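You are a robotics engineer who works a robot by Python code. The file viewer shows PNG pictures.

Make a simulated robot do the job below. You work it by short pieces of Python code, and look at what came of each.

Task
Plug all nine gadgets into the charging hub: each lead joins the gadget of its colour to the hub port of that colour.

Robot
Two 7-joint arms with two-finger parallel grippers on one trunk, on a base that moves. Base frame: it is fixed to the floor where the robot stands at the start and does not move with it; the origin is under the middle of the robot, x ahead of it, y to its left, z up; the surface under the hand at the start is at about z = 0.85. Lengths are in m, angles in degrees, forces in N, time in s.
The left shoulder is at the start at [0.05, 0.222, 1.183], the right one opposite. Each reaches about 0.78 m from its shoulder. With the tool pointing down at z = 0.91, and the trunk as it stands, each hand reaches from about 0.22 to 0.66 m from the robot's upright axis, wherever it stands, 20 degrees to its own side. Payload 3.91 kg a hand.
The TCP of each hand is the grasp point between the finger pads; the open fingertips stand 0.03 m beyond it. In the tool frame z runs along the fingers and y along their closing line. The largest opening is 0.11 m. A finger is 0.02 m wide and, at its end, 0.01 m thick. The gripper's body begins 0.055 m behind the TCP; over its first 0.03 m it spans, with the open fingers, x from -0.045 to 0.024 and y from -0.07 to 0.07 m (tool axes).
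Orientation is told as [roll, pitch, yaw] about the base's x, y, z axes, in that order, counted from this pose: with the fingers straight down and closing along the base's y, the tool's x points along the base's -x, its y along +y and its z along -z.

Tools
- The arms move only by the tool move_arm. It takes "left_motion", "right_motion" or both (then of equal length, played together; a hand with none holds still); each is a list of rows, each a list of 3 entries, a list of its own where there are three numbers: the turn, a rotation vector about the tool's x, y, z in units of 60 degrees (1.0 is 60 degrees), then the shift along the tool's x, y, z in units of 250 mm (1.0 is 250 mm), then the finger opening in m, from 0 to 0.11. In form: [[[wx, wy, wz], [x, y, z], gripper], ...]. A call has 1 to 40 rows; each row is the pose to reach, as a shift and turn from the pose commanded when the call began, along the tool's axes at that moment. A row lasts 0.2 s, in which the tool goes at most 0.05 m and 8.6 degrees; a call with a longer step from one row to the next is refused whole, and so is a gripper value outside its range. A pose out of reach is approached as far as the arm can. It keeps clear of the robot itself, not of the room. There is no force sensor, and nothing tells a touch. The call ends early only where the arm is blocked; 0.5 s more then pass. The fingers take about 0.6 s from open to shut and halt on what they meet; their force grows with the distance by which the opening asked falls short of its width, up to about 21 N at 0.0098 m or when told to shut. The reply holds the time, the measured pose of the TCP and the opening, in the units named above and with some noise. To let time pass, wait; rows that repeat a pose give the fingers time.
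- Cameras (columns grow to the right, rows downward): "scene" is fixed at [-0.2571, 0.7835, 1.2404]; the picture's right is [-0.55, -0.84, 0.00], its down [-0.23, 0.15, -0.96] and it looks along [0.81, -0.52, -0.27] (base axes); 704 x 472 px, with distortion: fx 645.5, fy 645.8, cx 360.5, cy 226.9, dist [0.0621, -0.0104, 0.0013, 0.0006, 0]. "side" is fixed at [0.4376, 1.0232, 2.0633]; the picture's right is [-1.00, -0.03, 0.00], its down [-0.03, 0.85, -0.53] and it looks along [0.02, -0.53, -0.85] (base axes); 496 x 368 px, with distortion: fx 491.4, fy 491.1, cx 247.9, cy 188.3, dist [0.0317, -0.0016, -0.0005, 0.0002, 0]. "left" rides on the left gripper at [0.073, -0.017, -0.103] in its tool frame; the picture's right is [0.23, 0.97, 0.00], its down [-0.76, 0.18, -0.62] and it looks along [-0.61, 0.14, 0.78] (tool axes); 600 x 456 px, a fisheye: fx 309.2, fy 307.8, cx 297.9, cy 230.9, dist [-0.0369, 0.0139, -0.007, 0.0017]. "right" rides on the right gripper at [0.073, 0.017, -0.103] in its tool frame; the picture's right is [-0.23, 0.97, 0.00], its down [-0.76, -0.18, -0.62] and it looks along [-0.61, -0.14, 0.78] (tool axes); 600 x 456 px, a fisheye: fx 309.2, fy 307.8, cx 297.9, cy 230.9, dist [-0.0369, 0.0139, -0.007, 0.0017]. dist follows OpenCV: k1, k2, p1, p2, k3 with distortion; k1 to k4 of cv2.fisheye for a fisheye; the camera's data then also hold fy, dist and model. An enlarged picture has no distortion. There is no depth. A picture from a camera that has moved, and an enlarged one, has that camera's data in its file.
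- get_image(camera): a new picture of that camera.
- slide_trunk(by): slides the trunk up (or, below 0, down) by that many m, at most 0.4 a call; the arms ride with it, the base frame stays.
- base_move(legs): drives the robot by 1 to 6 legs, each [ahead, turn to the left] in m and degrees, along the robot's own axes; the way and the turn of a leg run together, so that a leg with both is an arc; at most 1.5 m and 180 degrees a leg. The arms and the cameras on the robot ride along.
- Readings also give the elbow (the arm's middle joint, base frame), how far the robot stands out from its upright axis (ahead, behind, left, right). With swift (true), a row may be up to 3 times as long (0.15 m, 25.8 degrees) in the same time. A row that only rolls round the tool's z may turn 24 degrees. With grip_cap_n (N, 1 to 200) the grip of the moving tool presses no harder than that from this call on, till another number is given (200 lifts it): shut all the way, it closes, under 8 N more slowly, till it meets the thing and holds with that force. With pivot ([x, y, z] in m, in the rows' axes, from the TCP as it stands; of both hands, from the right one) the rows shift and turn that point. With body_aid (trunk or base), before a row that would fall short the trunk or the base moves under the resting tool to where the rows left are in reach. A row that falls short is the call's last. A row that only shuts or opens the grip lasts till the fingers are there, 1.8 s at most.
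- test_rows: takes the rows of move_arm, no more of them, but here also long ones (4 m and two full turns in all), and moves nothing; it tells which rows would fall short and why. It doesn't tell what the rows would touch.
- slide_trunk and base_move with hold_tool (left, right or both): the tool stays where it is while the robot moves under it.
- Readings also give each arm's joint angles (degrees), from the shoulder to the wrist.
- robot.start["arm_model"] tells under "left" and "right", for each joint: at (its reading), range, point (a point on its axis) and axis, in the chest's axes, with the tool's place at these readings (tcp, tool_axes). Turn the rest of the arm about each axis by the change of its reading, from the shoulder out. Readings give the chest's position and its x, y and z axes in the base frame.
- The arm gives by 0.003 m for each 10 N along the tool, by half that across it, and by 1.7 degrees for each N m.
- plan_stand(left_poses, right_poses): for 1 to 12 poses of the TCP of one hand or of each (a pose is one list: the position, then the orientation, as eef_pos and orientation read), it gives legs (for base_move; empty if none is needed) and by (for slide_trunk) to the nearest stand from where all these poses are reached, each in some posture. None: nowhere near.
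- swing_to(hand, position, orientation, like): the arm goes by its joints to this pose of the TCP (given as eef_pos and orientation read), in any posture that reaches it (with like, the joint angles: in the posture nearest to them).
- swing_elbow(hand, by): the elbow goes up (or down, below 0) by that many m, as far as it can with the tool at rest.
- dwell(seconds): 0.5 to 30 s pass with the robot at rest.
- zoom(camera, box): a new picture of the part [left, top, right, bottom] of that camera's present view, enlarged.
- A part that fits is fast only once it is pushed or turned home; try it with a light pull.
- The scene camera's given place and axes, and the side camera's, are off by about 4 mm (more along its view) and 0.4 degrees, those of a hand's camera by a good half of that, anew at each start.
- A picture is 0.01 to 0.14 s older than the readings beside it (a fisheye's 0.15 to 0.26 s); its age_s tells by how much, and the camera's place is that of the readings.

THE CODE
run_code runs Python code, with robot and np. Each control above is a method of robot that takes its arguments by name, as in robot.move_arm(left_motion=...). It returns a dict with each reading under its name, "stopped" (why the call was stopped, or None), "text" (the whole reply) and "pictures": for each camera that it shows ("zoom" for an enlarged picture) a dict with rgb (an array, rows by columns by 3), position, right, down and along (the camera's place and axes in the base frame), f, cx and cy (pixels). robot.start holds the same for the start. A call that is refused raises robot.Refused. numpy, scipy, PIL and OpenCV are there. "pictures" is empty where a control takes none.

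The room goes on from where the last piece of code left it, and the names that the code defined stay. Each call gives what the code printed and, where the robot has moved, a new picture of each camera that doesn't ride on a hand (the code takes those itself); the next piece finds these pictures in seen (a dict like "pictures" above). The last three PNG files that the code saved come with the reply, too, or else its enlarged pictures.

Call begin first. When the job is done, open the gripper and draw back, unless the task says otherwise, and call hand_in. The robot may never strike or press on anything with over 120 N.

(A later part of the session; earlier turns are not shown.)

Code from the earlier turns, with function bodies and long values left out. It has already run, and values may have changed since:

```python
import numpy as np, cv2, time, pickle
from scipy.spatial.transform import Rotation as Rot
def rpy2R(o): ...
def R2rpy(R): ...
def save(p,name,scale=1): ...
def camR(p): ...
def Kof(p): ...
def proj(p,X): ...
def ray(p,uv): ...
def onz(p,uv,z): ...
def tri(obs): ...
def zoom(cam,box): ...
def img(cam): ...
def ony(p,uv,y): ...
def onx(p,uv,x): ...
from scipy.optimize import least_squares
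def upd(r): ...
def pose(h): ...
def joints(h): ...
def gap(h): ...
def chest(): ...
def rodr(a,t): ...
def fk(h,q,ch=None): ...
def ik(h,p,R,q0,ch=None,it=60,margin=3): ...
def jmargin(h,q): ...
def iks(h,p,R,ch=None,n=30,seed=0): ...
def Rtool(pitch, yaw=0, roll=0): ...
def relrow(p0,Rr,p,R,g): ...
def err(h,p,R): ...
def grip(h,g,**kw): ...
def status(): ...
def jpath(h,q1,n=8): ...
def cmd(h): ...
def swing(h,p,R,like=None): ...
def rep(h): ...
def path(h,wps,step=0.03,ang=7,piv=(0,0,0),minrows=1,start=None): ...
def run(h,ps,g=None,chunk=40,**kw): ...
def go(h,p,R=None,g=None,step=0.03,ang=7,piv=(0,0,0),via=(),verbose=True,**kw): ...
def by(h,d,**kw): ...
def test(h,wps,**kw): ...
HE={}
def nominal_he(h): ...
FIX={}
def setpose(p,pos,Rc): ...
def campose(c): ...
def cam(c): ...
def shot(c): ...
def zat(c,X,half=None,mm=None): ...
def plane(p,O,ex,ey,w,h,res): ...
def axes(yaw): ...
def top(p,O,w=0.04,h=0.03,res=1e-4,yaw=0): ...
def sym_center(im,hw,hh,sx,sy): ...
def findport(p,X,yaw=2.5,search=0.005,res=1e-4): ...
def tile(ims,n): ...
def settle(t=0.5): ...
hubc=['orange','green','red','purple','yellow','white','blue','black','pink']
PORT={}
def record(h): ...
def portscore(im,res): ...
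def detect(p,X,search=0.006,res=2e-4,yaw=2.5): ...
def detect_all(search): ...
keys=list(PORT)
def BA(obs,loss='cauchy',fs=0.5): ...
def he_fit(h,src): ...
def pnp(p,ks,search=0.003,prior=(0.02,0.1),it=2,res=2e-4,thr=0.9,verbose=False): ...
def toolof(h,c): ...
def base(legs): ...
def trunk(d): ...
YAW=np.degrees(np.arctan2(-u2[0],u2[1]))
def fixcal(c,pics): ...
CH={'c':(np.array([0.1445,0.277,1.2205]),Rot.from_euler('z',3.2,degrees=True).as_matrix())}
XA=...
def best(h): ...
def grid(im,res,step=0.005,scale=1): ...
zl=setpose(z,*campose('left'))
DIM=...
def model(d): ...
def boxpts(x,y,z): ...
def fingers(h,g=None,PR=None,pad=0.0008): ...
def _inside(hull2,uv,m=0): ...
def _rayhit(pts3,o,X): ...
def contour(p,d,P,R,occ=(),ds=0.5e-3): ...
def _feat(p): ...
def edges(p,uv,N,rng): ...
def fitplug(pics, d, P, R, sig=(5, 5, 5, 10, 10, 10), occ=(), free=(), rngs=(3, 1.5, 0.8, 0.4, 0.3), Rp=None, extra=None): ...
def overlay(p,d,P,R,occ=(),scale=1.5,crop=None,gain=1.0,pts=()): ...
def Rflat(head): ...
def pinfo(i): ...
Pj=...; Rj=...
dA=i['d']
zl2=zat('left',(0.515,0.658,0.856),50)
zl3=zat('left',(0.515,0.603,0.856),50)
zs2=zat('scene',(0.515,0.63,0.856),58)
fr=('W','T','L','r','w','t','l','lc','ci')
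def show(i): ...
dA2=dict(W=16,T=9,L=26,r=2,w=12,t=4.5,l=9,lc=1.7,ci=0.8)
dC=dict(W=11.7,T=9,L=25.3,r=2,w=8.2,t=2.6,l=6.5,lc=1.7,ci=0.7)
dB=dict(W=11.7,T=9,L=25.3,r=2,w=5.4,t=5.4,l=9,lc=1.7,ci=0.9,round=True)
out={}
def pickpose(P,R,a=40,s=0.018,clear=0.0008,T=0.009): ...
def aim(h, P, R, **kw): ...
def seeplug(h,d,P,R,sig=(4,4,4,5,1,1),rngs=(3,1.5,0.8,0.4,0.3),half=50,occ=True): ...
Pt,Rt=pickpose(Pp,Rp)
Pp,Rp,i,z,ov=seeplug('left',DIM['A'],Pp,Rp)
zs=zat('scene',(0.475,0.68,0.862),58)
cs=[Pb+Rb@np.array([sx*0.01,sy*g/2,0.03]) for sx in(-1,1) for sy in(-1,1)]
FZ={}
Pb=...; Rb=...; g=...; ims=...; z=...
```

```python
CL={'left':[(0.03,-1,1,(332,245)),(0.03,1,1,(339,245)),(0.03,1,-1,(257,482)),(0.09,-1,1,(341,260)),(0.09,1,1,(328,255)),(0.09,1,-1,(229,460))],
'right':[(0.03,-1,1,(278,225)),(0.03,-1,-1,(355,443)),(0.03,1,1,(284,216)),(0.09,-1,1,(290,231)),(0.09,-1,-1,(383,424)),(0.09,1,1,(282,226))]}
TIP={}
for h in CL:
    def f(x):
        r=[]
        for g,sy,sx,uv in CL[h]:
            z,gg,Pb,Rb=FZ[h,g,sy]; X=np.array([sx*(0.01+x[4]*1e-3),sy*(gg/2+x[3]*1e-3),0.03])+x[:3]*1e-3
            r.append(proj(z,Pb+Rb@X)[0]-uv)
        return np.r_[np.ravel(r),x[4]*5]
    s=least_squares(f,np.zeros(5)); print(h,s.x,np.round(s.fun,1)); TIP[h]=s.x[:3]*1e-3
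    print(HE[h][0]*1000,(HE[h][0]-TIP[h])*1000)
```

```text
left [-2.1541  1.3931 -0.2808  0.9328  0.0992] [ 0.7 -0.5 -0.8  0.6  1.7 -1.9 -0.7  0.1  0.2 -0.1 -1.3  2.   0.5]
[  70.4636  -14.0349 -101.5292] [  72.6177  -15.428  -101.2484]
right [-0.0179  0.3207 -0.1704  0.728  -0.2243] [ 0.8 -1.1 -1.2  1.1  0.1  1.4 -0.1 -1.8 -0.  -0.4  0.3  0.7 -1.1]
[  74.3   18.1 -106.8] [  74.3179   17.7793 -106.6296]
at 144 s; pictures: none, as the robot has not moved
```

```python
for h in TIP: HE[h]=(HE[h][0]-TIP[h],HE[h][1])
XA['left'][0]=XA['left'][0]+np.array([0.002,0.0005,0.002])
Pp=Pp+np.array([0.001,-0.001,0.003])
Pt,Rt=pickpose(Pp,Rp); grip('left',0.028); aim('left',Pt+[0,0,0.010],Rt); settle()
Pp,Rp,i,z,ov=seeplug('left',DIM['A'],Pp,Rp)
Pt,Rt=pickpose(Pp,Rp); aim('left',Pt+[0,0,0.002],Rt); settle()
Pp,Rp,i,z,ov=seeplug('left',DIM['A'],Pp,Rp)
Pt,Rt=pickpose(Pp,Rp); print('to go',(Pt-best('left')[0])*1000)
zs=zat('scene',(0.475,0.68,0.862),58); 
Pb,Rb=best('left'); g=gap('left')
cs=np.array([Pb+Rb@np.array([sx*0.01,sy*(g/2+0.0009),0.03]) for sx in(-1,1) for sy in(-1,1)])
Ps,Rs_,i=fitplug([zs],DIM['A'],Pj,Rj,sig=(0.01,2,2,2,0.01,0.01),rngs=(0.8,0.5,0.4,0.3))
save(tile([overlay(zs,DIM['A'],Ps,Rs_,scale=2.5,pts=cs+Ps-Pp,crop=150,gain=1.5),overlay(z,DIM['A'],Pp,Rp,scale=1.2,pts=cs,gain=1.5)],2),'z1.png'); print(np.array(cs)-Pp)
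```

```text
left cmd [0.4947 0.6805 0.8897] [-0.2 39.9  2.4] err [-0.25  0.92 -0.26] [ 0.09 -0.1  -0.34] gap 0.028 q [  70.7   51.5  -96.1   68.1   97.5 -104.    15.9] elb [0.36 0.73 1.15]
plug [0.4594 0.6797 0.8538] head -177.7 x [ 0.8  -0.22  0.64 -0.19 -0.15  0.12] sd [0.31 0.05 0.09 0.16 0.62 0.66] n 210 inl 0.98 med 0.013
left cmd [0.4918 0.6826 0.8833] [-0.2 40.   2.2] err [ 1.05  0.59 -2.58] [-0.15 -0.12 -0.37] gap 0.028 q [  69.9   51.5  -96.2   67.6   97.3 -103.3   15. ] elb [0.36 0.73 1.15]
plug [0.4597 0.6794 0.854 ] head -177.5 x [ 0.23 -0.35 -0.35  0.11 -0.2   0.24] sd [0.3  0.04 0.08 0.15 0.62 0.64] n 210 inl 0.98 med 0.013
to go [ 0.1465 -0.5938 -1.6885]
[[ 0.0184 -0.0137 -0.0019]
 [ 0.0172  0.0161 -0.0021]
 [ 0.0031 -0.0142  0.0109]
 [ 0.0019  0.0156  0.0108]]
at 147 s; pictures: scene, side, z1.png
```

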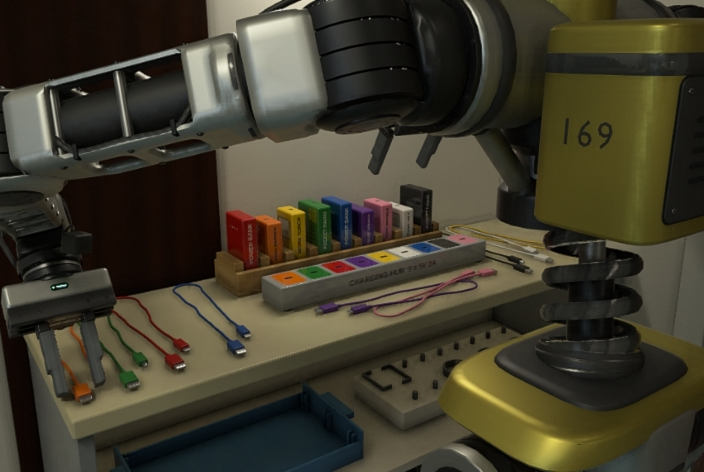

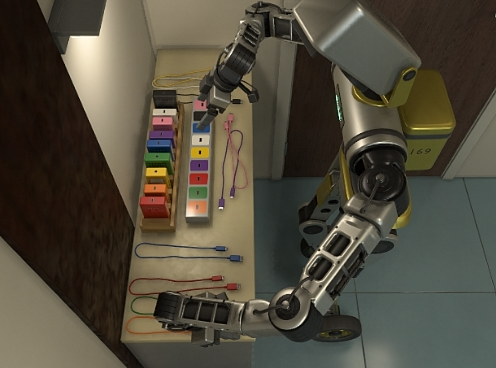

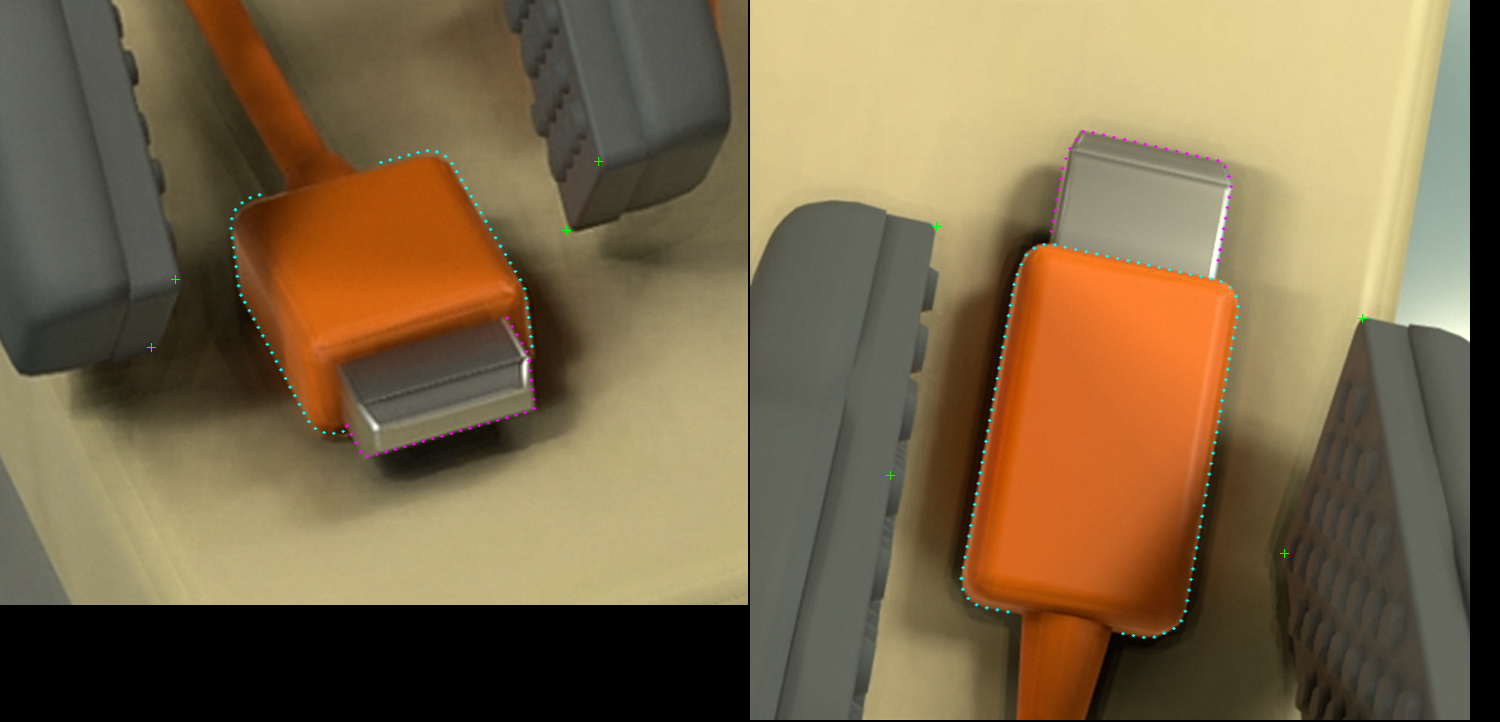

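```python
aim('left',Pt,Rt); settle()
print('gap',grip('left',0.0)); settle()
Pp,Rp,i,z,ov1=seeplug('left',DIM['A'],Pp,Rp,sig=(2,2,2,3,5,3),rngs=(1.5,0.8,0.4,0.3))
def intool(h,P,R):
    Pb,Rb=best(h); return Rb.T@(P-Pb),Rb.T@R
def fromtool(h,G):
    Pb,Rb=best(h); return Pb+Rb@G[0],Rb@G[1]
def gstr(G):
    R=G[1]; return 'in hand %s tilt %.1f side %.1f twist %.1f'%(np.round(G[0]*1000,2),np.degrees(np.arctan2(R[0,2],R[2,2])),np.degrees(np.arcsin(R[1,2])),np.degrees(np.arcsin(R[1,0])))
G=intool('left',Pp,Rp); print(gstr(G))
by('left',(0,0,0.06),step=0.015); settle()
Pp,Rp=fromtool('left',G)
Pp,Rp,i,z,ov2=seeplug('left',DIM['A'],Pp,Rp,sig=(2,2,2,3,5,3),rngs=(1.5,0.8,0.4,0.3))
G=intool('left',Pp,Rp); print(gstr(G))
save(tile([ov1,ov2],2),'z1.png'); save(zoom('scene',[0,250,200,420]),'z2.png')
```

```text
left cmd [0.492  0.682  0.8816] [ 0.2 40.   2.6] err [ 1.91  1.78 -0.19] [-0.47 -0.23 -0.42] gap 0.028 q [  69.9   51.2  -96.1   67.    97.2 -103.4   14.7] elb [0.36 0.73 1.15]
gap 0.0148
plug [0.4586 0.6797 0.8539] head -177.6 x [-0.05  0.35  1.15 -0.06 -0.28 -0.6 ] sd [0.43 0.07 0.13 0.36 0.82 1.25] n 109 inl 0.96 med 0.006
in hand [ 6.42 -0.16 41.18] tilt 48.9 side -0.1 twist 0.2
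left cmd [0.492  0.682  0.9416] [ 0.2 40.   2.6] err [1.21 2.28 1.11] [-0.08 -0.22 -0.44] gap 0.0148 q [  77.1   55.8  -96.1   74.9   99.8 -109.8   19. ] elb [0.34 0.75 1.18]
plug [0.4583 0.6809 0.9145] head -178.0 x [-0.17  0.15  0.04 -0.4   0.18 -1.73] sd [0.44 0.07 0.14 0.35 0.84 1.22] n 109 inl 0.98 med 0.012
in hand [ 6.33 -0.01 41.33] tilt 49.1 side 0.3 twist -1.5
at 151 s; pictures: scene, side, z1.png, z2.png
```

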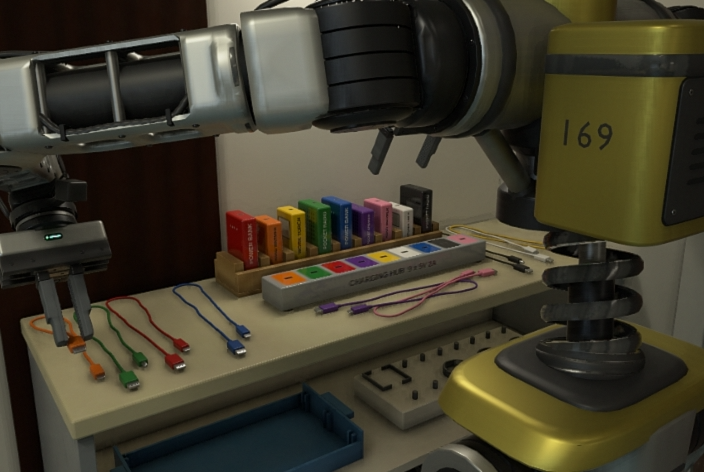

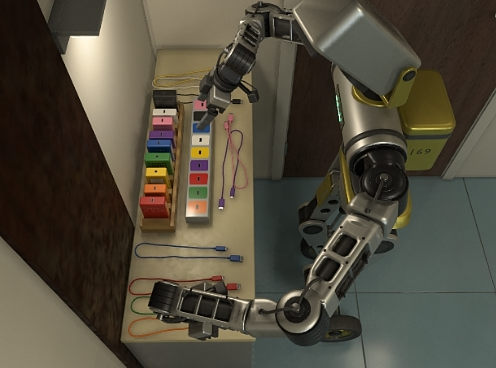

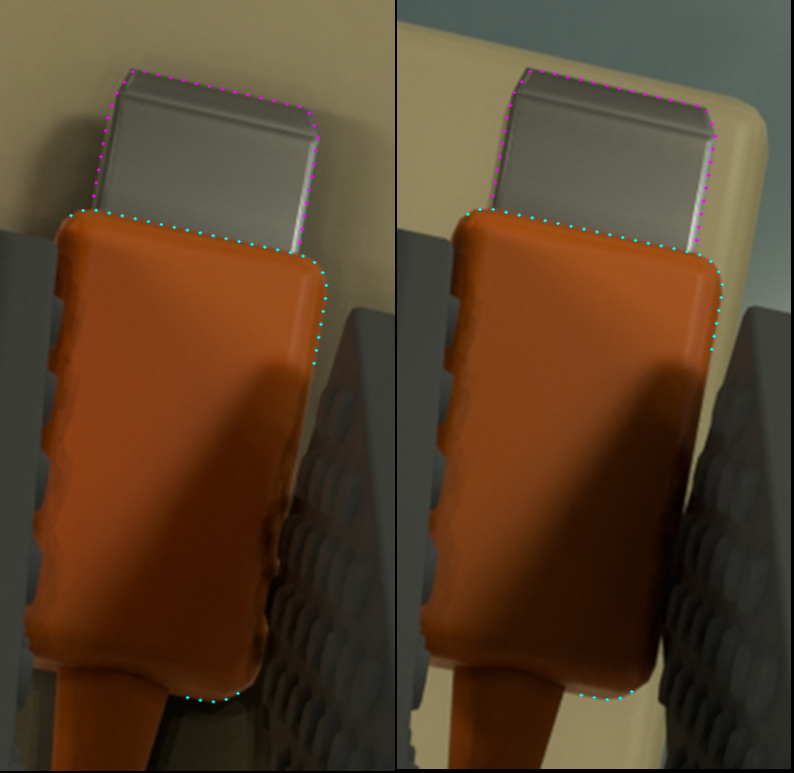

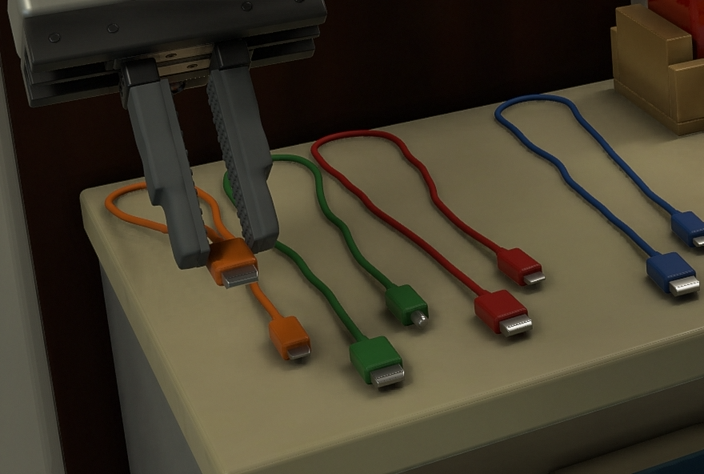

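```python
go('left',(0.52,0.62,1.0),Rtool(10,2.5),step=0.02,ang=6)
a=img('scene')['rgb']; b=img('side')['rgb']
go('left',(0.56,0.54,1.02),Rtool(-49,2.5),step=0.02,ang=6); settle()
save(tile([a,b],2),'z1.png'); save(shot('left'),'l.png',1.3); save(shot('right'),'r.png',1.3)
```

```text
left cmd [0.52 0.62 1.  ] [ 0.  10.   2.5] err [ 1.4  2.1 -0.6] [-0.19 -0.21 -0.27] gap 0.0148 q [ 82.9  65.3 -87.5 103.5  92.2 -94.6  37.3] elb [0.31 0.77 1.2 ]
left cmd [0.56 0.54 1.02] [ -0.  -49.    2.5] err [1.2 1.8 0.1] [-0.05 -0.4  -0.78] gap 0.0148 q [ 71.9  71.8 -90.2 137.5  24.6 -66.6  79.3] elb [0.27 0.78 1.19]
at 155 s; pictures: scene, side, z1.png, l.png, r.png
```

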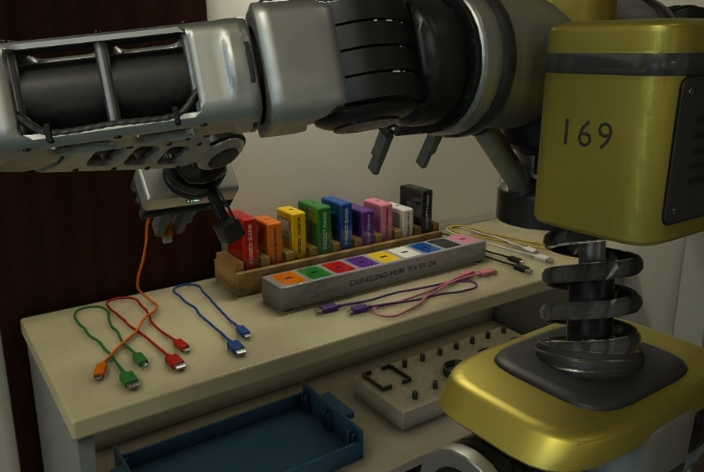

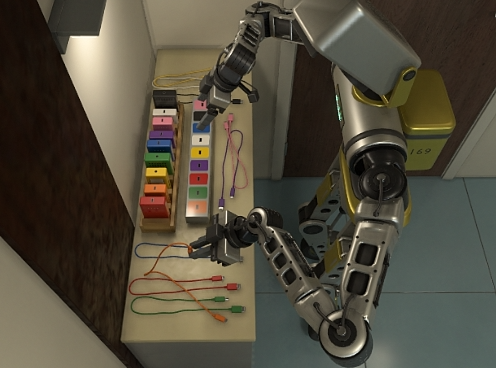

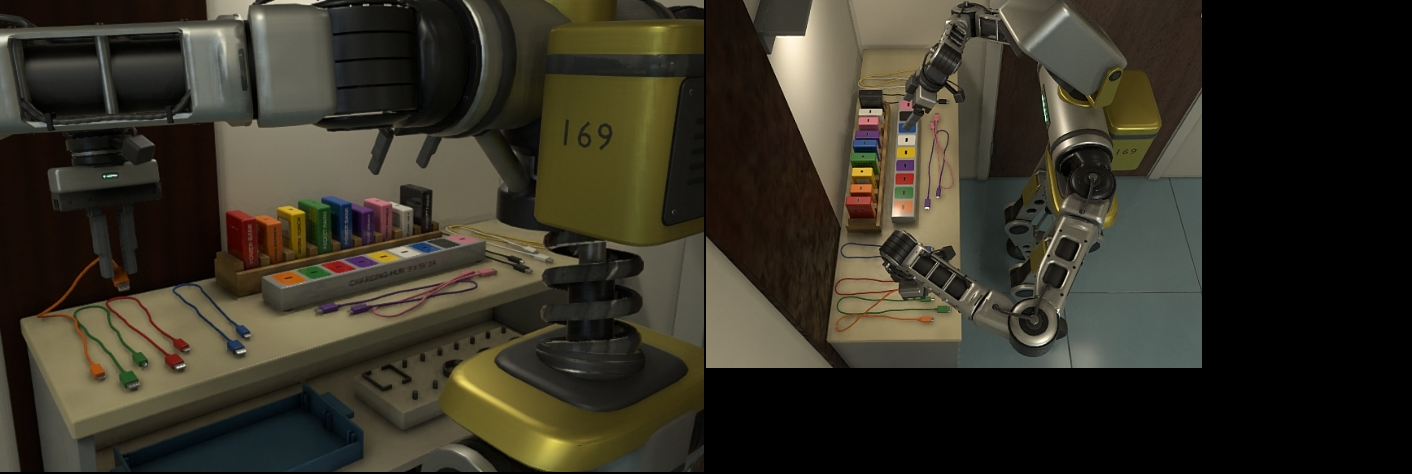

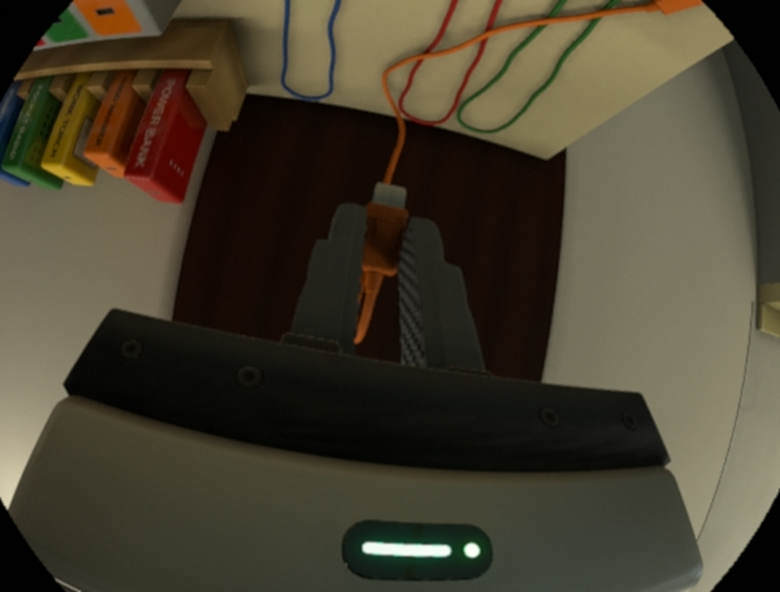

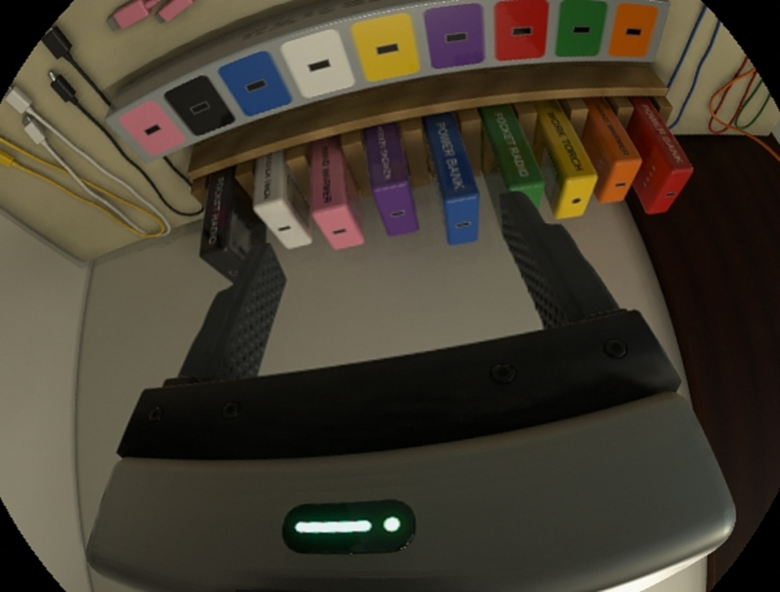

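```python
p=shot('right'); c,kk,e=pnp(p,[k for k in keys if k not in('g_blue','g_black','g_red')],search=0.007); print(kk,np.round(e,2))
def reanchor(h,c):
    P,R=toolof(h,c); Pb,Rb=best(h); d=P-Pb; XA[h][0]=XA[h][0]+d
    return np.round(d*1000,2),np.round(np.degrees(Rot.from_matrix(R@Rb.T).as_rotvec()),2)
print(reanchor('right',c))
vs=[]
zsc=setpose(zoom('scene',[215,180,365,280]),*FIX['scene'])
for k in ('g_blue','g_red','g_green'):
    z=setpose(zat('right',PORT[k],40),c['position'],camR(c).T)
    Y1,s1,v1=findport(z,PORT[k],YAW,0.012,2e-4); Y2,s2,v2=findport(zsc,PORT[k],YAW,0.012,2e-4); vs+=[v1,v2]
    X,e=tri([(z,proj(z,Y1)[0]),(zsc,proj(zsc,Y2)[0])]); print(k,PORT[k],X,e,s1,s2)
save(tile(vs,2),'t.png',1.5)
```

```text
['h_orange', 'h_green', 'h_purple', 'h_yellow', 'h_white', 'h_blue', 'h_black', 'h_pink', 'g_orange', 'g_yellow', 'g_pink', 'g_white'] [0.05 0.04 0.06 0.02 0.04 0.03 0.01 0.02 0.1  0.07 0.04 0.01]
(array([-1.01,  1.45,  3.39]), array([ 0.02, -0.13,  0.07]))
g_blue [0.7066 0.2078 0.9733] [0.7065 0.2082 0.9734] [array([-1.4, -2.5]), array([-0.6, -0.8])] 0.9688822627067566 0.9158071875572205
g_red [0.6986 0.3916 0.9731] [0.6984 0.3918 0.9734] [array([-0.6, -1.2]), array([-0.5, -0.8])] 0.9930465817451477 0.9514617919921875
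g_green [0.7046 0.2539 0.9731] [0.7047 0.2525 0.9711] [array([ 6.7, 12.2]), array([2.8, 4.9])] 0.5173274874687195 0.9310241937637329
at 155 s; pictures: t.png
```

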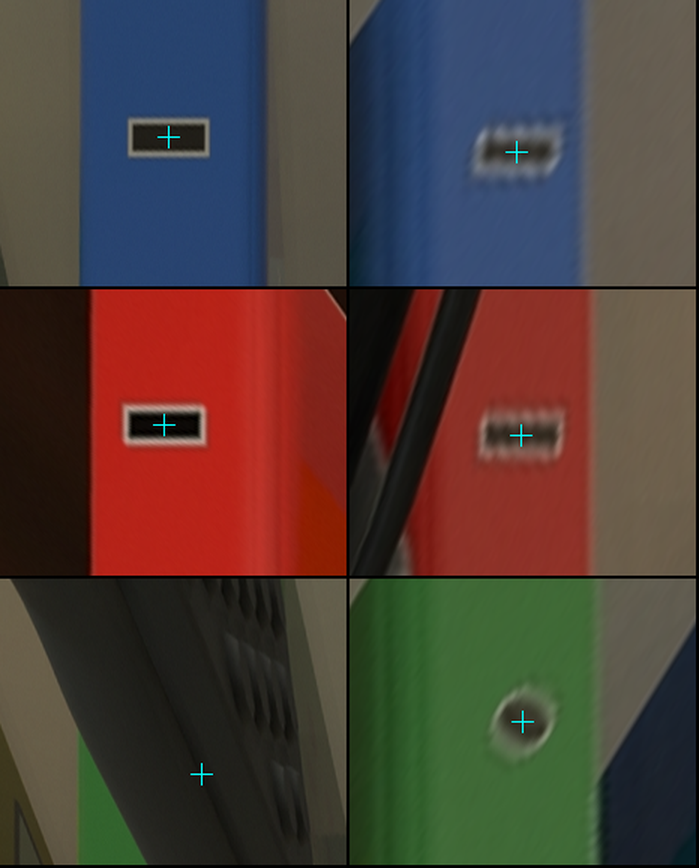

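```python
dv=(PORT['g_white']-PORT['g_orange'])/6; dv[2]=0
for c,i in (('blue',3),('black',7),('red',-1)): X=PORT['g_orange']+dv*i; X[2]=0.9731; PORT['g_'+c]=X
RINS=Rtool(0,YAW)
def insertpose(key,G,d,hgt,off=(0,0,0)):
    # tool pose with the plug tip hgt above the port
    Rt=RINS@G[1].T; Psh=PORT[key]+np.array([0,0,hgt+d['l']*1e-3])+np.array(off); return Psh-Rt@G[0],Rt
G=(G[0],Rot.from_euler('y',49.1,degrees=True).as_matrix())
Ro=Rtool(-50,45); Po=np.array([0.52,0.11,0.99])-Ro@HE['right'][0]; print(Po)
print(test('right',[(Po,Ro)]))
Pt,Rt=insertpose('h_orange',G,DIM['A'],0.012); print(Pt,R2rpy(Rt))
print(test('left',[(Pt+[0,0.05,0.06],Rt),(Pt,Rt)]))
go('right',Po,Ro,g=0.0)
go('left',Pt+[-0.005,0.08,0.06],Rt,step=0.02); go('left',Pt+[0,0,0.03],Rt,step=0.02); aim('left',Pt,Rt); settle()
save(shot('left'),'l.png',1.3); save(shot('right'),'r.png',1.3)
```

```text
[0.6241 0.189  0.9784]
every row is in reach
[0.5666 0.3596 0.9429] [ -0.     -49.1      2.6105]
every row is in reach
right cmd [0.6241 0.189  0.9784] [ -0. -50.  45.] err [0.49 2.83 1.41] [0.32 0.04 0.41] gap 0.0 q [ 49.1  52.9 -65.9 117.   46.8 -44.2  23.9] elb [ 0.37 -0.16  1.1 ]
left cmd [0.5616 0.4396 1.0029] [  0.  -49.1   2.6] err [-1.04  1.73 -0.72] [-0.06 -0.2  -0.49] gap 0.0148 q [ 69.2  47.7 -91.9 134.8  18.5 -86.   89.7] elb [0.37 0.72 1.14]
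left cmd [0.5666 0.3596 0.9729] [  0.  -49.1   2.6] err [0.46 2.63 1.18] [-0.06 -0.2  -0.49] gap 0.0148 q [ 66.7  29.3 -94.7 124.4  15.  -93.   94.6] elb [0.42 0.65 1.11]
left cmd [0.567  0.3586 0.9431] [ -0.  -49.1   2.7] err [-1.21  3.36 -0.35] [-0.04 -0.17 -0.34] gap 0.0148 q [ 63.2  29.  -97.1 121.5  10.3 -90.4  96. ] elb [0.42 0.64 1.1 ]
at 161 s; pictures: scene, side, l.png, r.png
```

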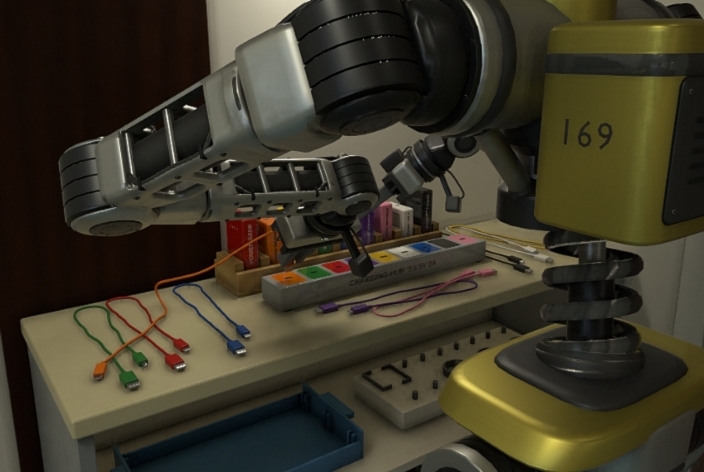

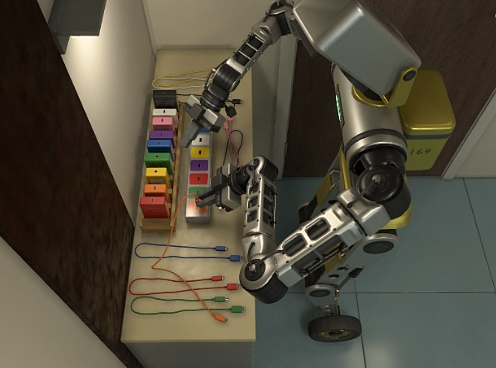

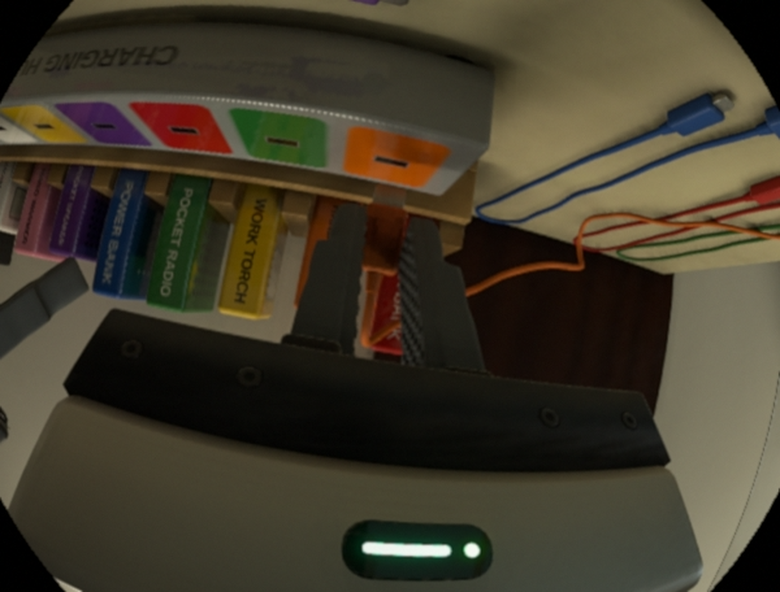

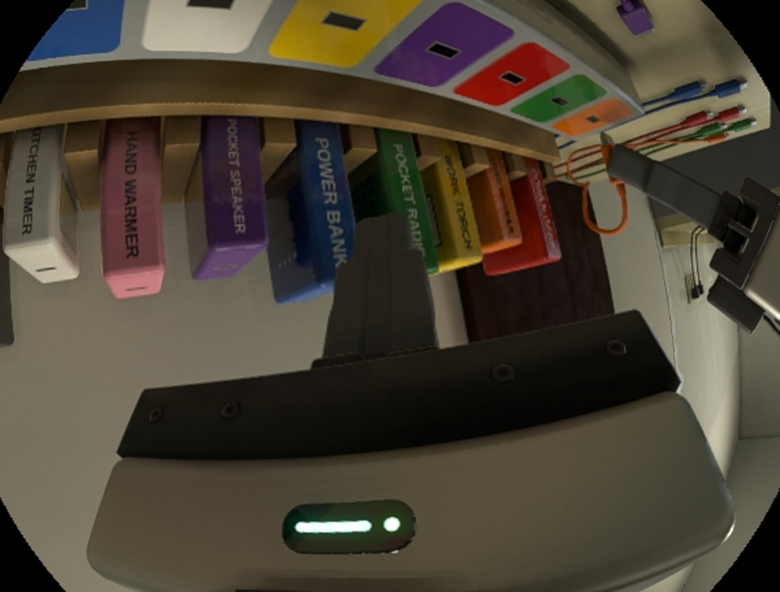

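```python
def portanchor(z,key,search=0.008,ysearch=None):
    X=PORT[key]; Y,s,v=findport(z,X,YAW,search,2e-4); 
    Y,s,v=findport(z,Y,YAW,0.0006,1e-4)
    d=ray(z,proj(z,Y)[0])[0]; o=z['position']; sh=(X-o)-d*np.dot(X-o,d)
    return setpose(z,o+sh,camR(z).T),sh,s,v
def tipoff(key,d,P,R):
    fx,fy=axes(YAW); t=P+R[:,2]*d['l']*1e-3-PORT[key]
    a=np.degrees(Rot.from_matrix(R@RINS.T).as_rotvec())
    return np.array([t@fx,t@fy,t[2]])*1000,a
hk=['h_'+c for c in hubc]
pl=shot('left'); c,kk,e=pnp(pl,hk,search=0.008,prior=(0.005,2.0),thr=0.85); print(kk,np.round(e,2),(c['position']-pl['position'])*1000)
print(reanchor('left',c))
Pp,Rp=fromtool('left',G)
zo=zat('left',Pp+[0,0,0.0],50); zo,sh,s,v1=portanchor(zo,'h_orange',0.003); print(sh*1000,s)
oc=fingers('left')
P1,R1,i=fitplug([zo],DIM['A'],Pp+sh,Rp,sig=(1,1,1,1,2,1),occ=oc,rngs=(1,0.6,0.4,0.3)); print(pinfo(i)); print('own',tipoff('h_orange',DIM['A'],P1,R1))
zb=zat('right',Pp+[0,0,-0.005],36); zb,sh,s,v2=portanchor(zb,'h_orange',0.012); print(sh*1000,s)
P2,R2,i=fitplug([zo,zb],DIM['A'],P1,R1,sig=(1,1,1,1,2,1),occ=oc,rngs=(1.5,1,0.6,0.4,0.3)); print(pinfo(i)); print('both',tipoff('h_orange',DIM['A'],P2,R2))
save(tile([overlay(zo,DIM['A'],P2,R2,oc,gain=1.8,pts=[PORT['h_orange']],scale=1.3),overlay(zb,DIM['A'],P2,R2,oc,gain=1.8,pts=[PORT['h_orange']],scale=1.3)],2),'z1.png'); save(tile([v1,v2],2),'z2.png',2)
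```

```text
['h_orange', 'h_green', 'h_red', 'h_purple', 'h_yellow'] [0.05 0.03 0.07 0.05 0.12] [-0.2863  1.7587  1.4691]
(array([-0.28,  1.7 ,  1.46]), array([-0.03, -0.  , -0.03]))
[-0.0657 -0.3844 -0.278 ] 0.8715766072273254
x [ 0.27 -0.1   0.11  0.07  1.82 -0.1 ] sd [0.71 0.1  0.24 0.36 0.92 0.87] n 110 inl 0.90 med 0.022
own (array([-3.3971,  1.576 , 11.7344]), array([-0.201 ,  1.9706,  0.0252]))
[-1.6364  0.3488 -0.3506] 0.9304598569869995
x [ 0.9  -0.14 -0.29 -0.04 -1.19  0.36] sd [0.05 0.05 0.04 0.32 0.22 0.51] n 243 inl 0.86 med 0.032
both (array([-4.0987,  1.4449, 12.0557]), array([-0.1139,  0.7873, -0.3309]))
at 161 s; pictures: z1.png, z2.png
```

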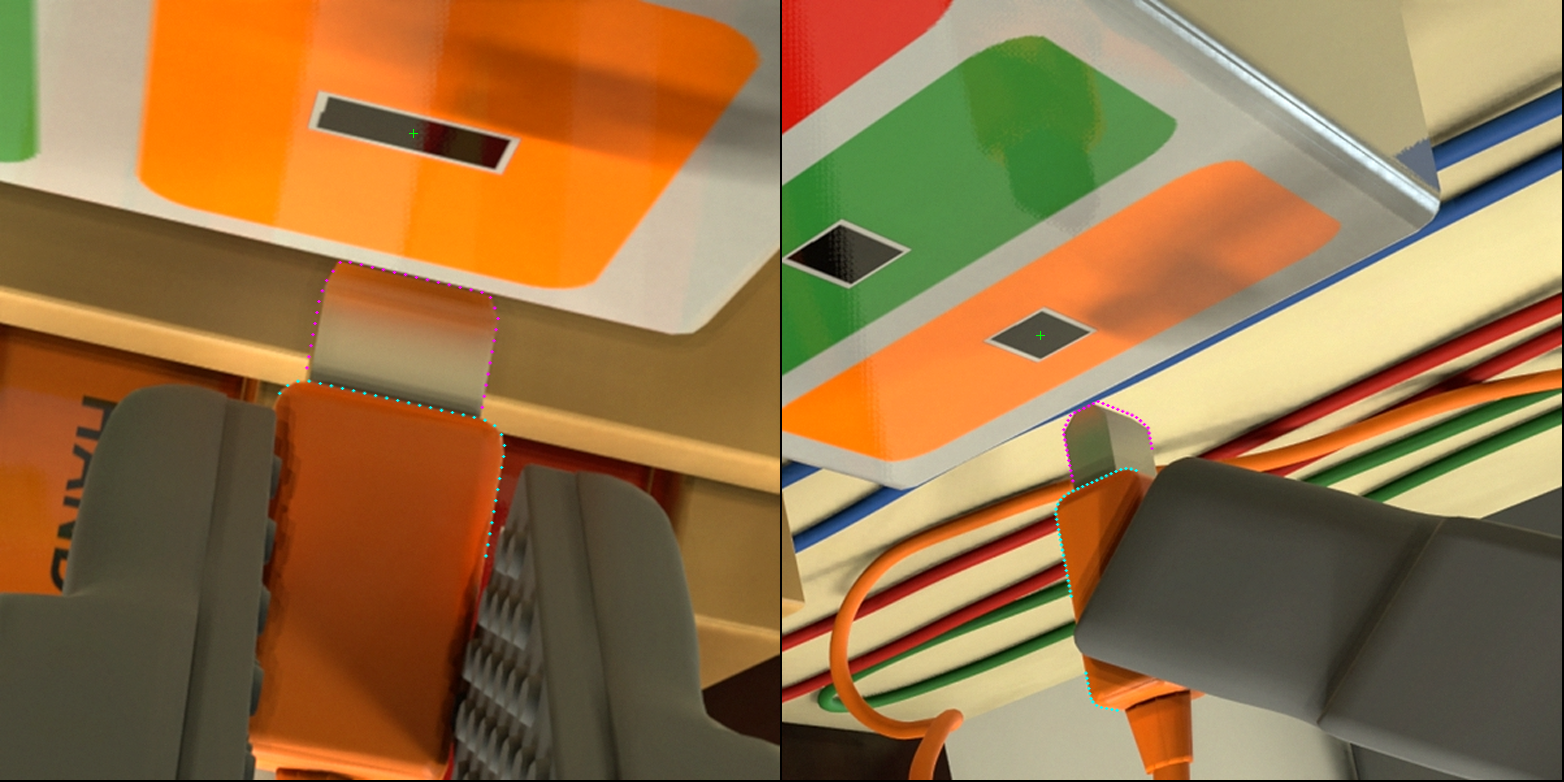

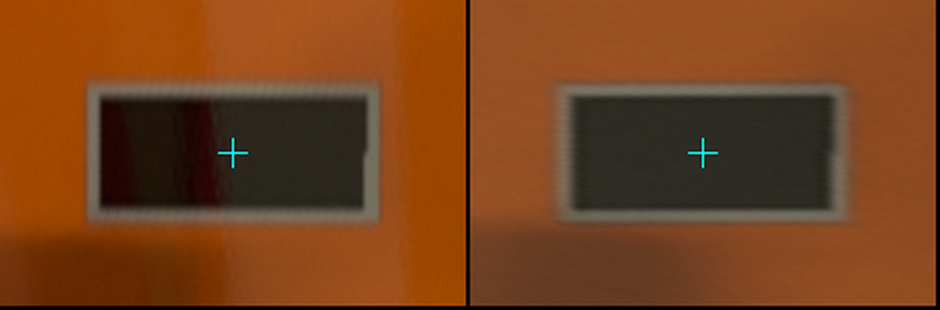

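```python
lib6 = r'''
PTYPE={'red':'C','orange':'C','yellow':'B','green':'B','blue':'C','purple':'C','pink':'C','white':'C','black':'B'}
def ktype(key): return 'A' if key[0]=='h' else PTYPE[key[2:]]
PIN={'A':(13.3,5.6),'C':(9.6,3.8),'B':(6.6,6.6)}
def rimpts(ty):
    a,b=np.array(PIN[ty])/2
    if ty=='B':
        t=np.linspace(0,2*np.pi,48,endpoint=False); n=np.c_[np.cos(t),np.sin(t)]; return n*a,n,np.ones(48)/48
    u=np.linspace(-0.88,0.88,24); v=np.linspace(-0.75,0.75,12); P=[];N=[];W=[]
    for s in(-1,1):
        P+=[(x*a,s*b) for x in u]; N+=[(0,s)]*24; W+=[1/96]*24; P+=[(s*a,y*b) for y in v]; N+=[(s,0)]*12; W+=[1/48]*12
    return np.array(P),np.array(N,float),np.array(W)
def findrim(p,key,X=None,search=0.006):
    X=PORT[key] if X is None else X; ty=ktype(key); res=1e-4
    im=top(p,X,0.018+2*search,0.011+2*search,res,YAW); a=im.astype(np.float32)
    g=np.sqrt(cv2.GaussianBlur(0.6*a.min(2)+0.4*a.mean(2),(0,0),1.0)+4)
    gx=cv2.Sobel(g,cv2.CV_32F,1,0,ksize=5)/128; gy=cv2.Sobel(g,cv2.CV_32F,0,1,ksize=5)/128
    sat=lambda v:np.tanh(v/0.8)
    P,N,W=rimpts(ty); H_,W_=g.shape; c=np.array([W_//2,H_//2]); n=int(search/res)
    def sc(offs,P=P):
        Q=(c+offs[:,None]+P[None]*10).astype(np.float32)
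        v=cv2.remap(gx,Q[...,0],Q[...,1],cv2.INTER_LINEAR)*N[:,0]+cv2.remap(gy,Q[...,0],Q[...,1],cv2.INTER_LINEAR)*N[:,1]
        return sat(v)@W
    r=np.arange(-n,n+1,2.0); O=np.array(np.meshgrid(r,r)).reshape(2,-1).T
    s=np.concatenate([sc(O[k:k+8000])-0.3*sc(O[k:k+8000],P+N*0.7) for k in range(0,len(O),8000)]); o=O[s.argmax()]
    r=np.arange(-3,3.01,0.25); O=o+np.array(np.meshgrid(r,r)).reshape(2,-1).T; s=sc(O); o=O[s.argmax()]
    fx,fy=axes(YAW); Y=np.array(X)-fy*o[0]*res-fx*o[1]*res
    for q in c+o+P*10: cv2.circle(im,(int(round(q[0])),int(round(q[1]))),1,(0,255,255),-1)
    return Y,float(s.max()),im
def portanchor(z,key,search=0.005):
    X=PORT[key]; Y,s,v=findrim(z,key,X,search)
    d=ray(z,proj(z,Y)[0])[0]; o=z['position']; sh=(X-o)-d*np.dot(X-o,d)
    return setpose(z,o+sh,camR(z).T),sh,s,v
def other(h): return 'left' if h=='right' else 'right'
HOLD={}; SH={}
def measure(h,key,obs='other',first=False,anchor=True,rngs=None):
    d=DIM[ktype(key)]; G=HOLD[h]; Pp,Rp=fromtool(h,G); ob=other(h) if obs=='other' else obs
    mid=(Pp+PORT[key])/2+[0,0,0.004]
    zo=zat(h,Pp,50); zo,sh,s1,v1=portanchor(zo,key,0.012 if first else 0.008); pics=[zo]
    Pb,Rb=best(h); Pp=Pp+sh; oc=fingers(h,PR=(Pb+sh,Rb)); s2=0; vs=[v1]
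    P,R,i=fitplug([zo],d,Pp,Rp,sig=(0.6,0.6,0.6,0.7,1.0 if first else 0.4,0.7),occ=oc,rngs=(1.2,0.6,0.4,0.3) if first else (0.5,0.3))
    if ob:
        zb=zat(ob,mid,36 if ob in('left','right') else 50)
        if anchor or first:
            zb,shb,s2,v2=portanchor(zb,key,0.012); SH[ob]=shb; vs.append(v2)
        else: zb=setpose(zb,zb['position']+SH[ob],camR(zb).T)
        pics.append(zb)
        # depth along the own view is first found from the second camera
        vd=ray(zo,proj(zo,P)[0])[0]; best_=None
        for k in ((-3,-1.5,0,1.5,3) if first else (-1.2,0,1.2)):
            Pk=P+vd*k*1e-3; ock=[o+vd*k*1e-3 for o in oc]
            zk=setpose(zo,zo['position']+vd*k*1e-3,camR(zo).T)
            Pq,Rq,iq=fitplug([zk,zb],d,Pk,R,sig=(1.5,1,1,0.5,2 if first else 1,0.5),occ=ock,rngs=(1,0.5,0.3))
            scq=iq['inl']*iq['n']-2*abs(k)
            if best_ is None or scq>best_[0]: best_=(scq,Pq,Rq,iq)
        _,P,R,i=best_
        k=np.dot(P-Pp,vd); pics[0]=setpose(zo,zo['position']+vd*k,camR(zo).T); oc=[o+vd*k for o in oc]
        P,R,i=fitplug(pics,d,P,R,sig=(1.5,1,1,0.5,2,0.5),occ=oc,rngs=(0.4,0.3))
    t,a=tipoff(key,d,P,R)
    Pt,Rt=toolof(h,pics[0]); Gn=(Rt.T@(P-Pt),Rt.T@R)
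    print('tip',np.round(t,2),'ang',np.round(a,1),'rim %.2f %.2f'%(s1,s2),'inl %.2f n %d'%(i['inl'],i['n']),gstr(Gn))
    ims=[overlay(p,d,P,R,oc,gain=1.7,pts=[PORT[key]],scale=1.2 if p is pics[0] else 1.6,crop=110)[::-1,::-1] for p in pics]
    LAST.update(pics=pics,P=P,R=R,t=t,a=a,G=Gn,ims=ims,vs=vs,s=(s1,s2),i=i,tool=(Pt,Rt))
    if first: HOLD[h]=(HOLD[h][0]*0+Gn[0],Gn[1])
    if min(s1,s2 if (ob and anchor) else 1)>0.3: XA[h][0]=XA[h][0]+(Pt-best(h)[0])
    return t,a
LAST={}
def nudge(h,key,t,a=None,hgt=3.0,step=0.01):
    fx,fy=axes(YAW); dlt=(-t[0]*fx-t[1]*fy+np.array([0,0,hgt-t[2]]))*1e-3; Pc,Rc=cmd(h); d=DIM[ktype(key)]
    if a is None: return go(h,Pc+dlt,verbose=False,step=step)
    G=HOLD[h]; tip=G[0]+G[1][:,2]*d['l']*1e-3; Rn=Rot.from_rotvec(-np.radians(a)).as_matrix()@Rc
    return go(h,Pc+Rc@tip+dlt-Rn@tip,Rn,verbose=False,step=step)
'''
open('lib6.py','w').write(lib6); exec(lib6)
HOLD['left']=G; t0=time.time()
t,a=measure('left','h_orange',first=True); print(time.time()-t0)
nudge('left','h_orange',t,a,hgt=3.5); settle()
t,a=measure('left','h_orange')
save(tile(LAST['ims'],2),'z1.png'); save(tile(LAST['vs'],2),'z2.png',1.5)
```

```text
tip [-4.07  1.49 12.06] ang [-0.1  0.8 -0.2] rim 0.82 0.66 inl 0.86 n 247 in hand [ 6.42 -0.08 41.41] tilt 49.7 side 0.0 twist 0.2
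4.236929416656494
tip [ 0.44 -0.97  3.52] ang [ 0.3 -0.  -0.2] rim 0.49 0.43 inl 0.85 n 245 in hand [ 6.41 -0.11 41.4 ] tilt 49.6 side 0.3 twist 0.2
at 162 s; pictures: scene, side, z1.png, z2.png
```

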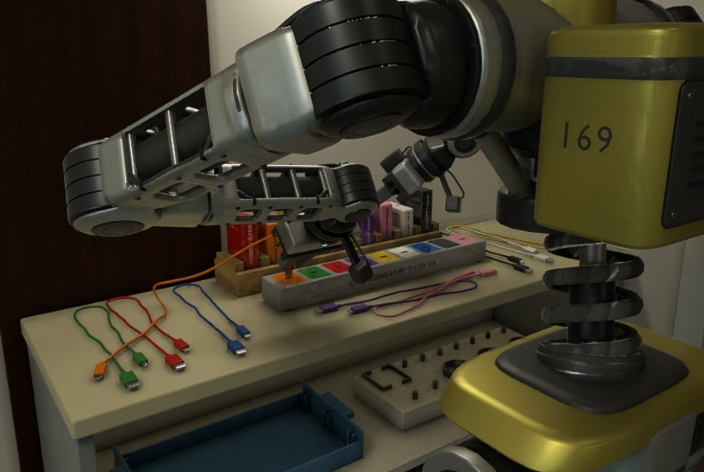

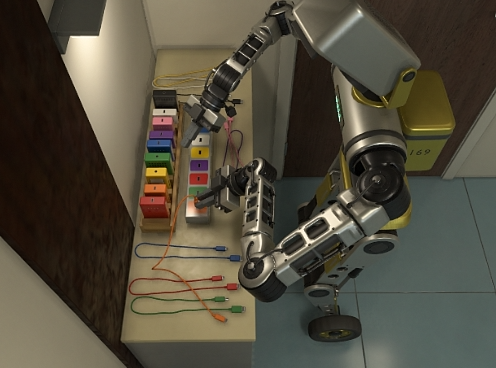

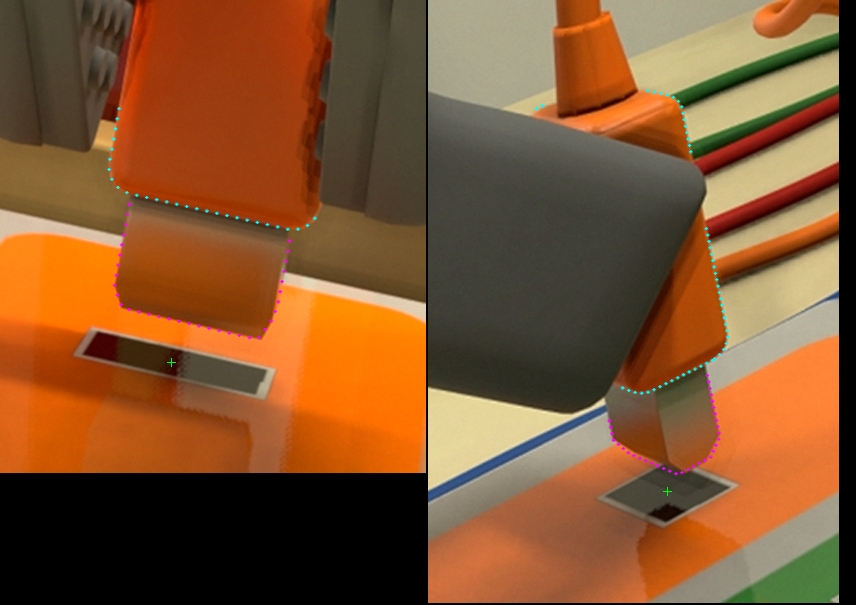

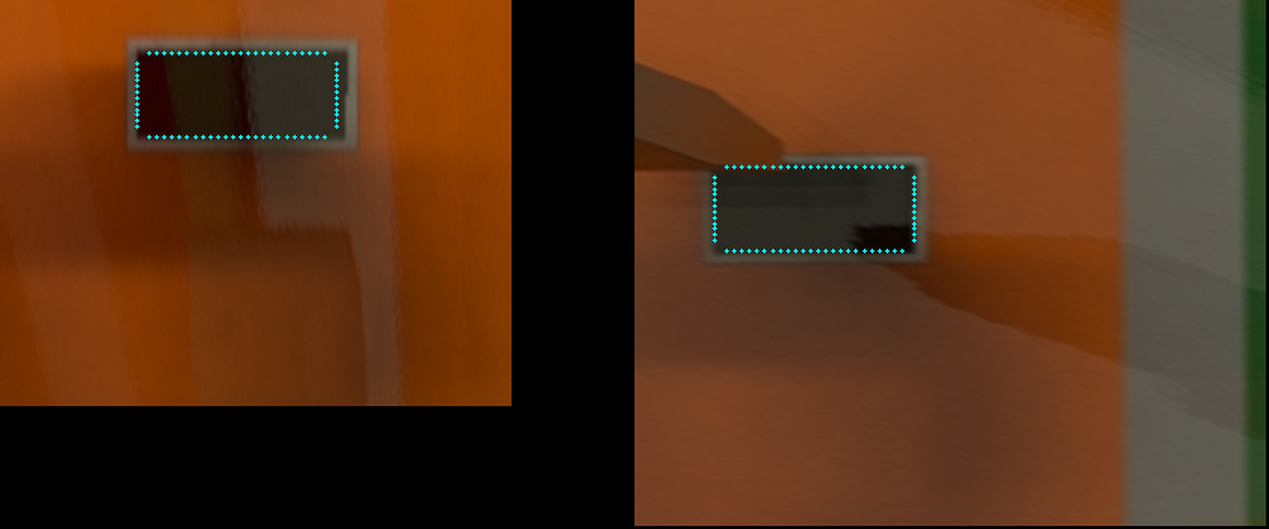

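```python
lib7 = r'''
OFF={'left':np.zeros(3),'right':np.zeros(3)}
def rawbest(h):
    P,R=fk(h,joints(h),CH['c'])[:2]; X=XA0[h]; Pf=X[1]@(P-X[2])+X[2]; Pf[2]+=0.5*(chest()[0][2]-CH['c'][0][2])
    Pr=pose(h)[0]; Pc=cmd(h)[0]
    if np.linalg.norm(Pc-Pr)>0.006: Pc=Pr
    return 0.3*Pf+0.3*Pr+0.4*Pc,X[1]@R
def best(h):
    P,R=rawbest(h); return P+OFF[h],R
def reanchor(h,c):
    P,R=toolof(h,c); Pb,Rb=best(h); d=P-Pb; OFF[h]=OFF[h]+d
    return np.round(d*1000,2),np.round(np.degrees(Rot.from_matrix(R@Rb.T).as_rotvec()),2)
def portanchor(z,key,search=0.005):
    X=PORT[key]; z0=z
    for sr in (search,0.002,0.0008):
        Y,s,v=findrim(z,key,X,sr)
        d=ray(z,proj(z,Y)[0])[0]; o=z['position']; sh=(X-o)-d*np.dot(X-o,d)
        z=setpose(z,o+sh,camR(z).T)
    return z,z['position']-z0['position'],s,v
'''
XA0={h:[None,XA[h][1].copy(),XA[h][2].copy()] for h in XA}
pr=best('right')[0]+SH['right']; plf=LAST['tool'][0]
open('lib7.py','w').write(lib7); exec(lib7)
OFF['right']=pr-best('right')[0]; OFF['left']=plf-best('left')[0]; print(OFF)
lib6=lib6.replace("XA[h][0]=XA[h][0]+(Pt-best(h)[0])","OFF[h]=OFF[h]+(Pt-best(h)[0])"); exec(lib6); exec(lib7)
HOLD['left']=(np.array([6.42,-0.08,41.41])*1e-3,Rot.from_euler('y',49.7,degrees=True).as_matrix())
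for k in range(4):
    t,a=measure('left','h_orange')
    if max(abs(t[0]),abs(t[1]))<0.45: break
    nudge('left','h_orange',t,hgt=3.0); settle()
save(tile(LAST['ims'],2),'z1.png'); save(tile(LAST['vs'],2),'z2.png',1.5)
```

```text
{'left': array([-0.0031,  0.0005,  0.0004]), 'right': array([-0.0016,  0.0009,  0.0009])}
tip [ 0.54 -0.66  3.22] ang [-0.1  0.2 -0.1] rim 0.64 0.46 inl 0.85 n 244 in hand [ 6.36 -0.08 41.43] tilt 49.9 side -0.2 twist 0.0
tip [-0.27  0.18  3.25] ang [ 0.4 -0.  -0.1] rim 0.69 0.46 inl 0.84 n 243 in hand [ 6.41 -0.11 41.39] tilt 49.7 side 0.2 twist 0.2
at 163 s; pictures: scene, side, z1.png, z2.png
```

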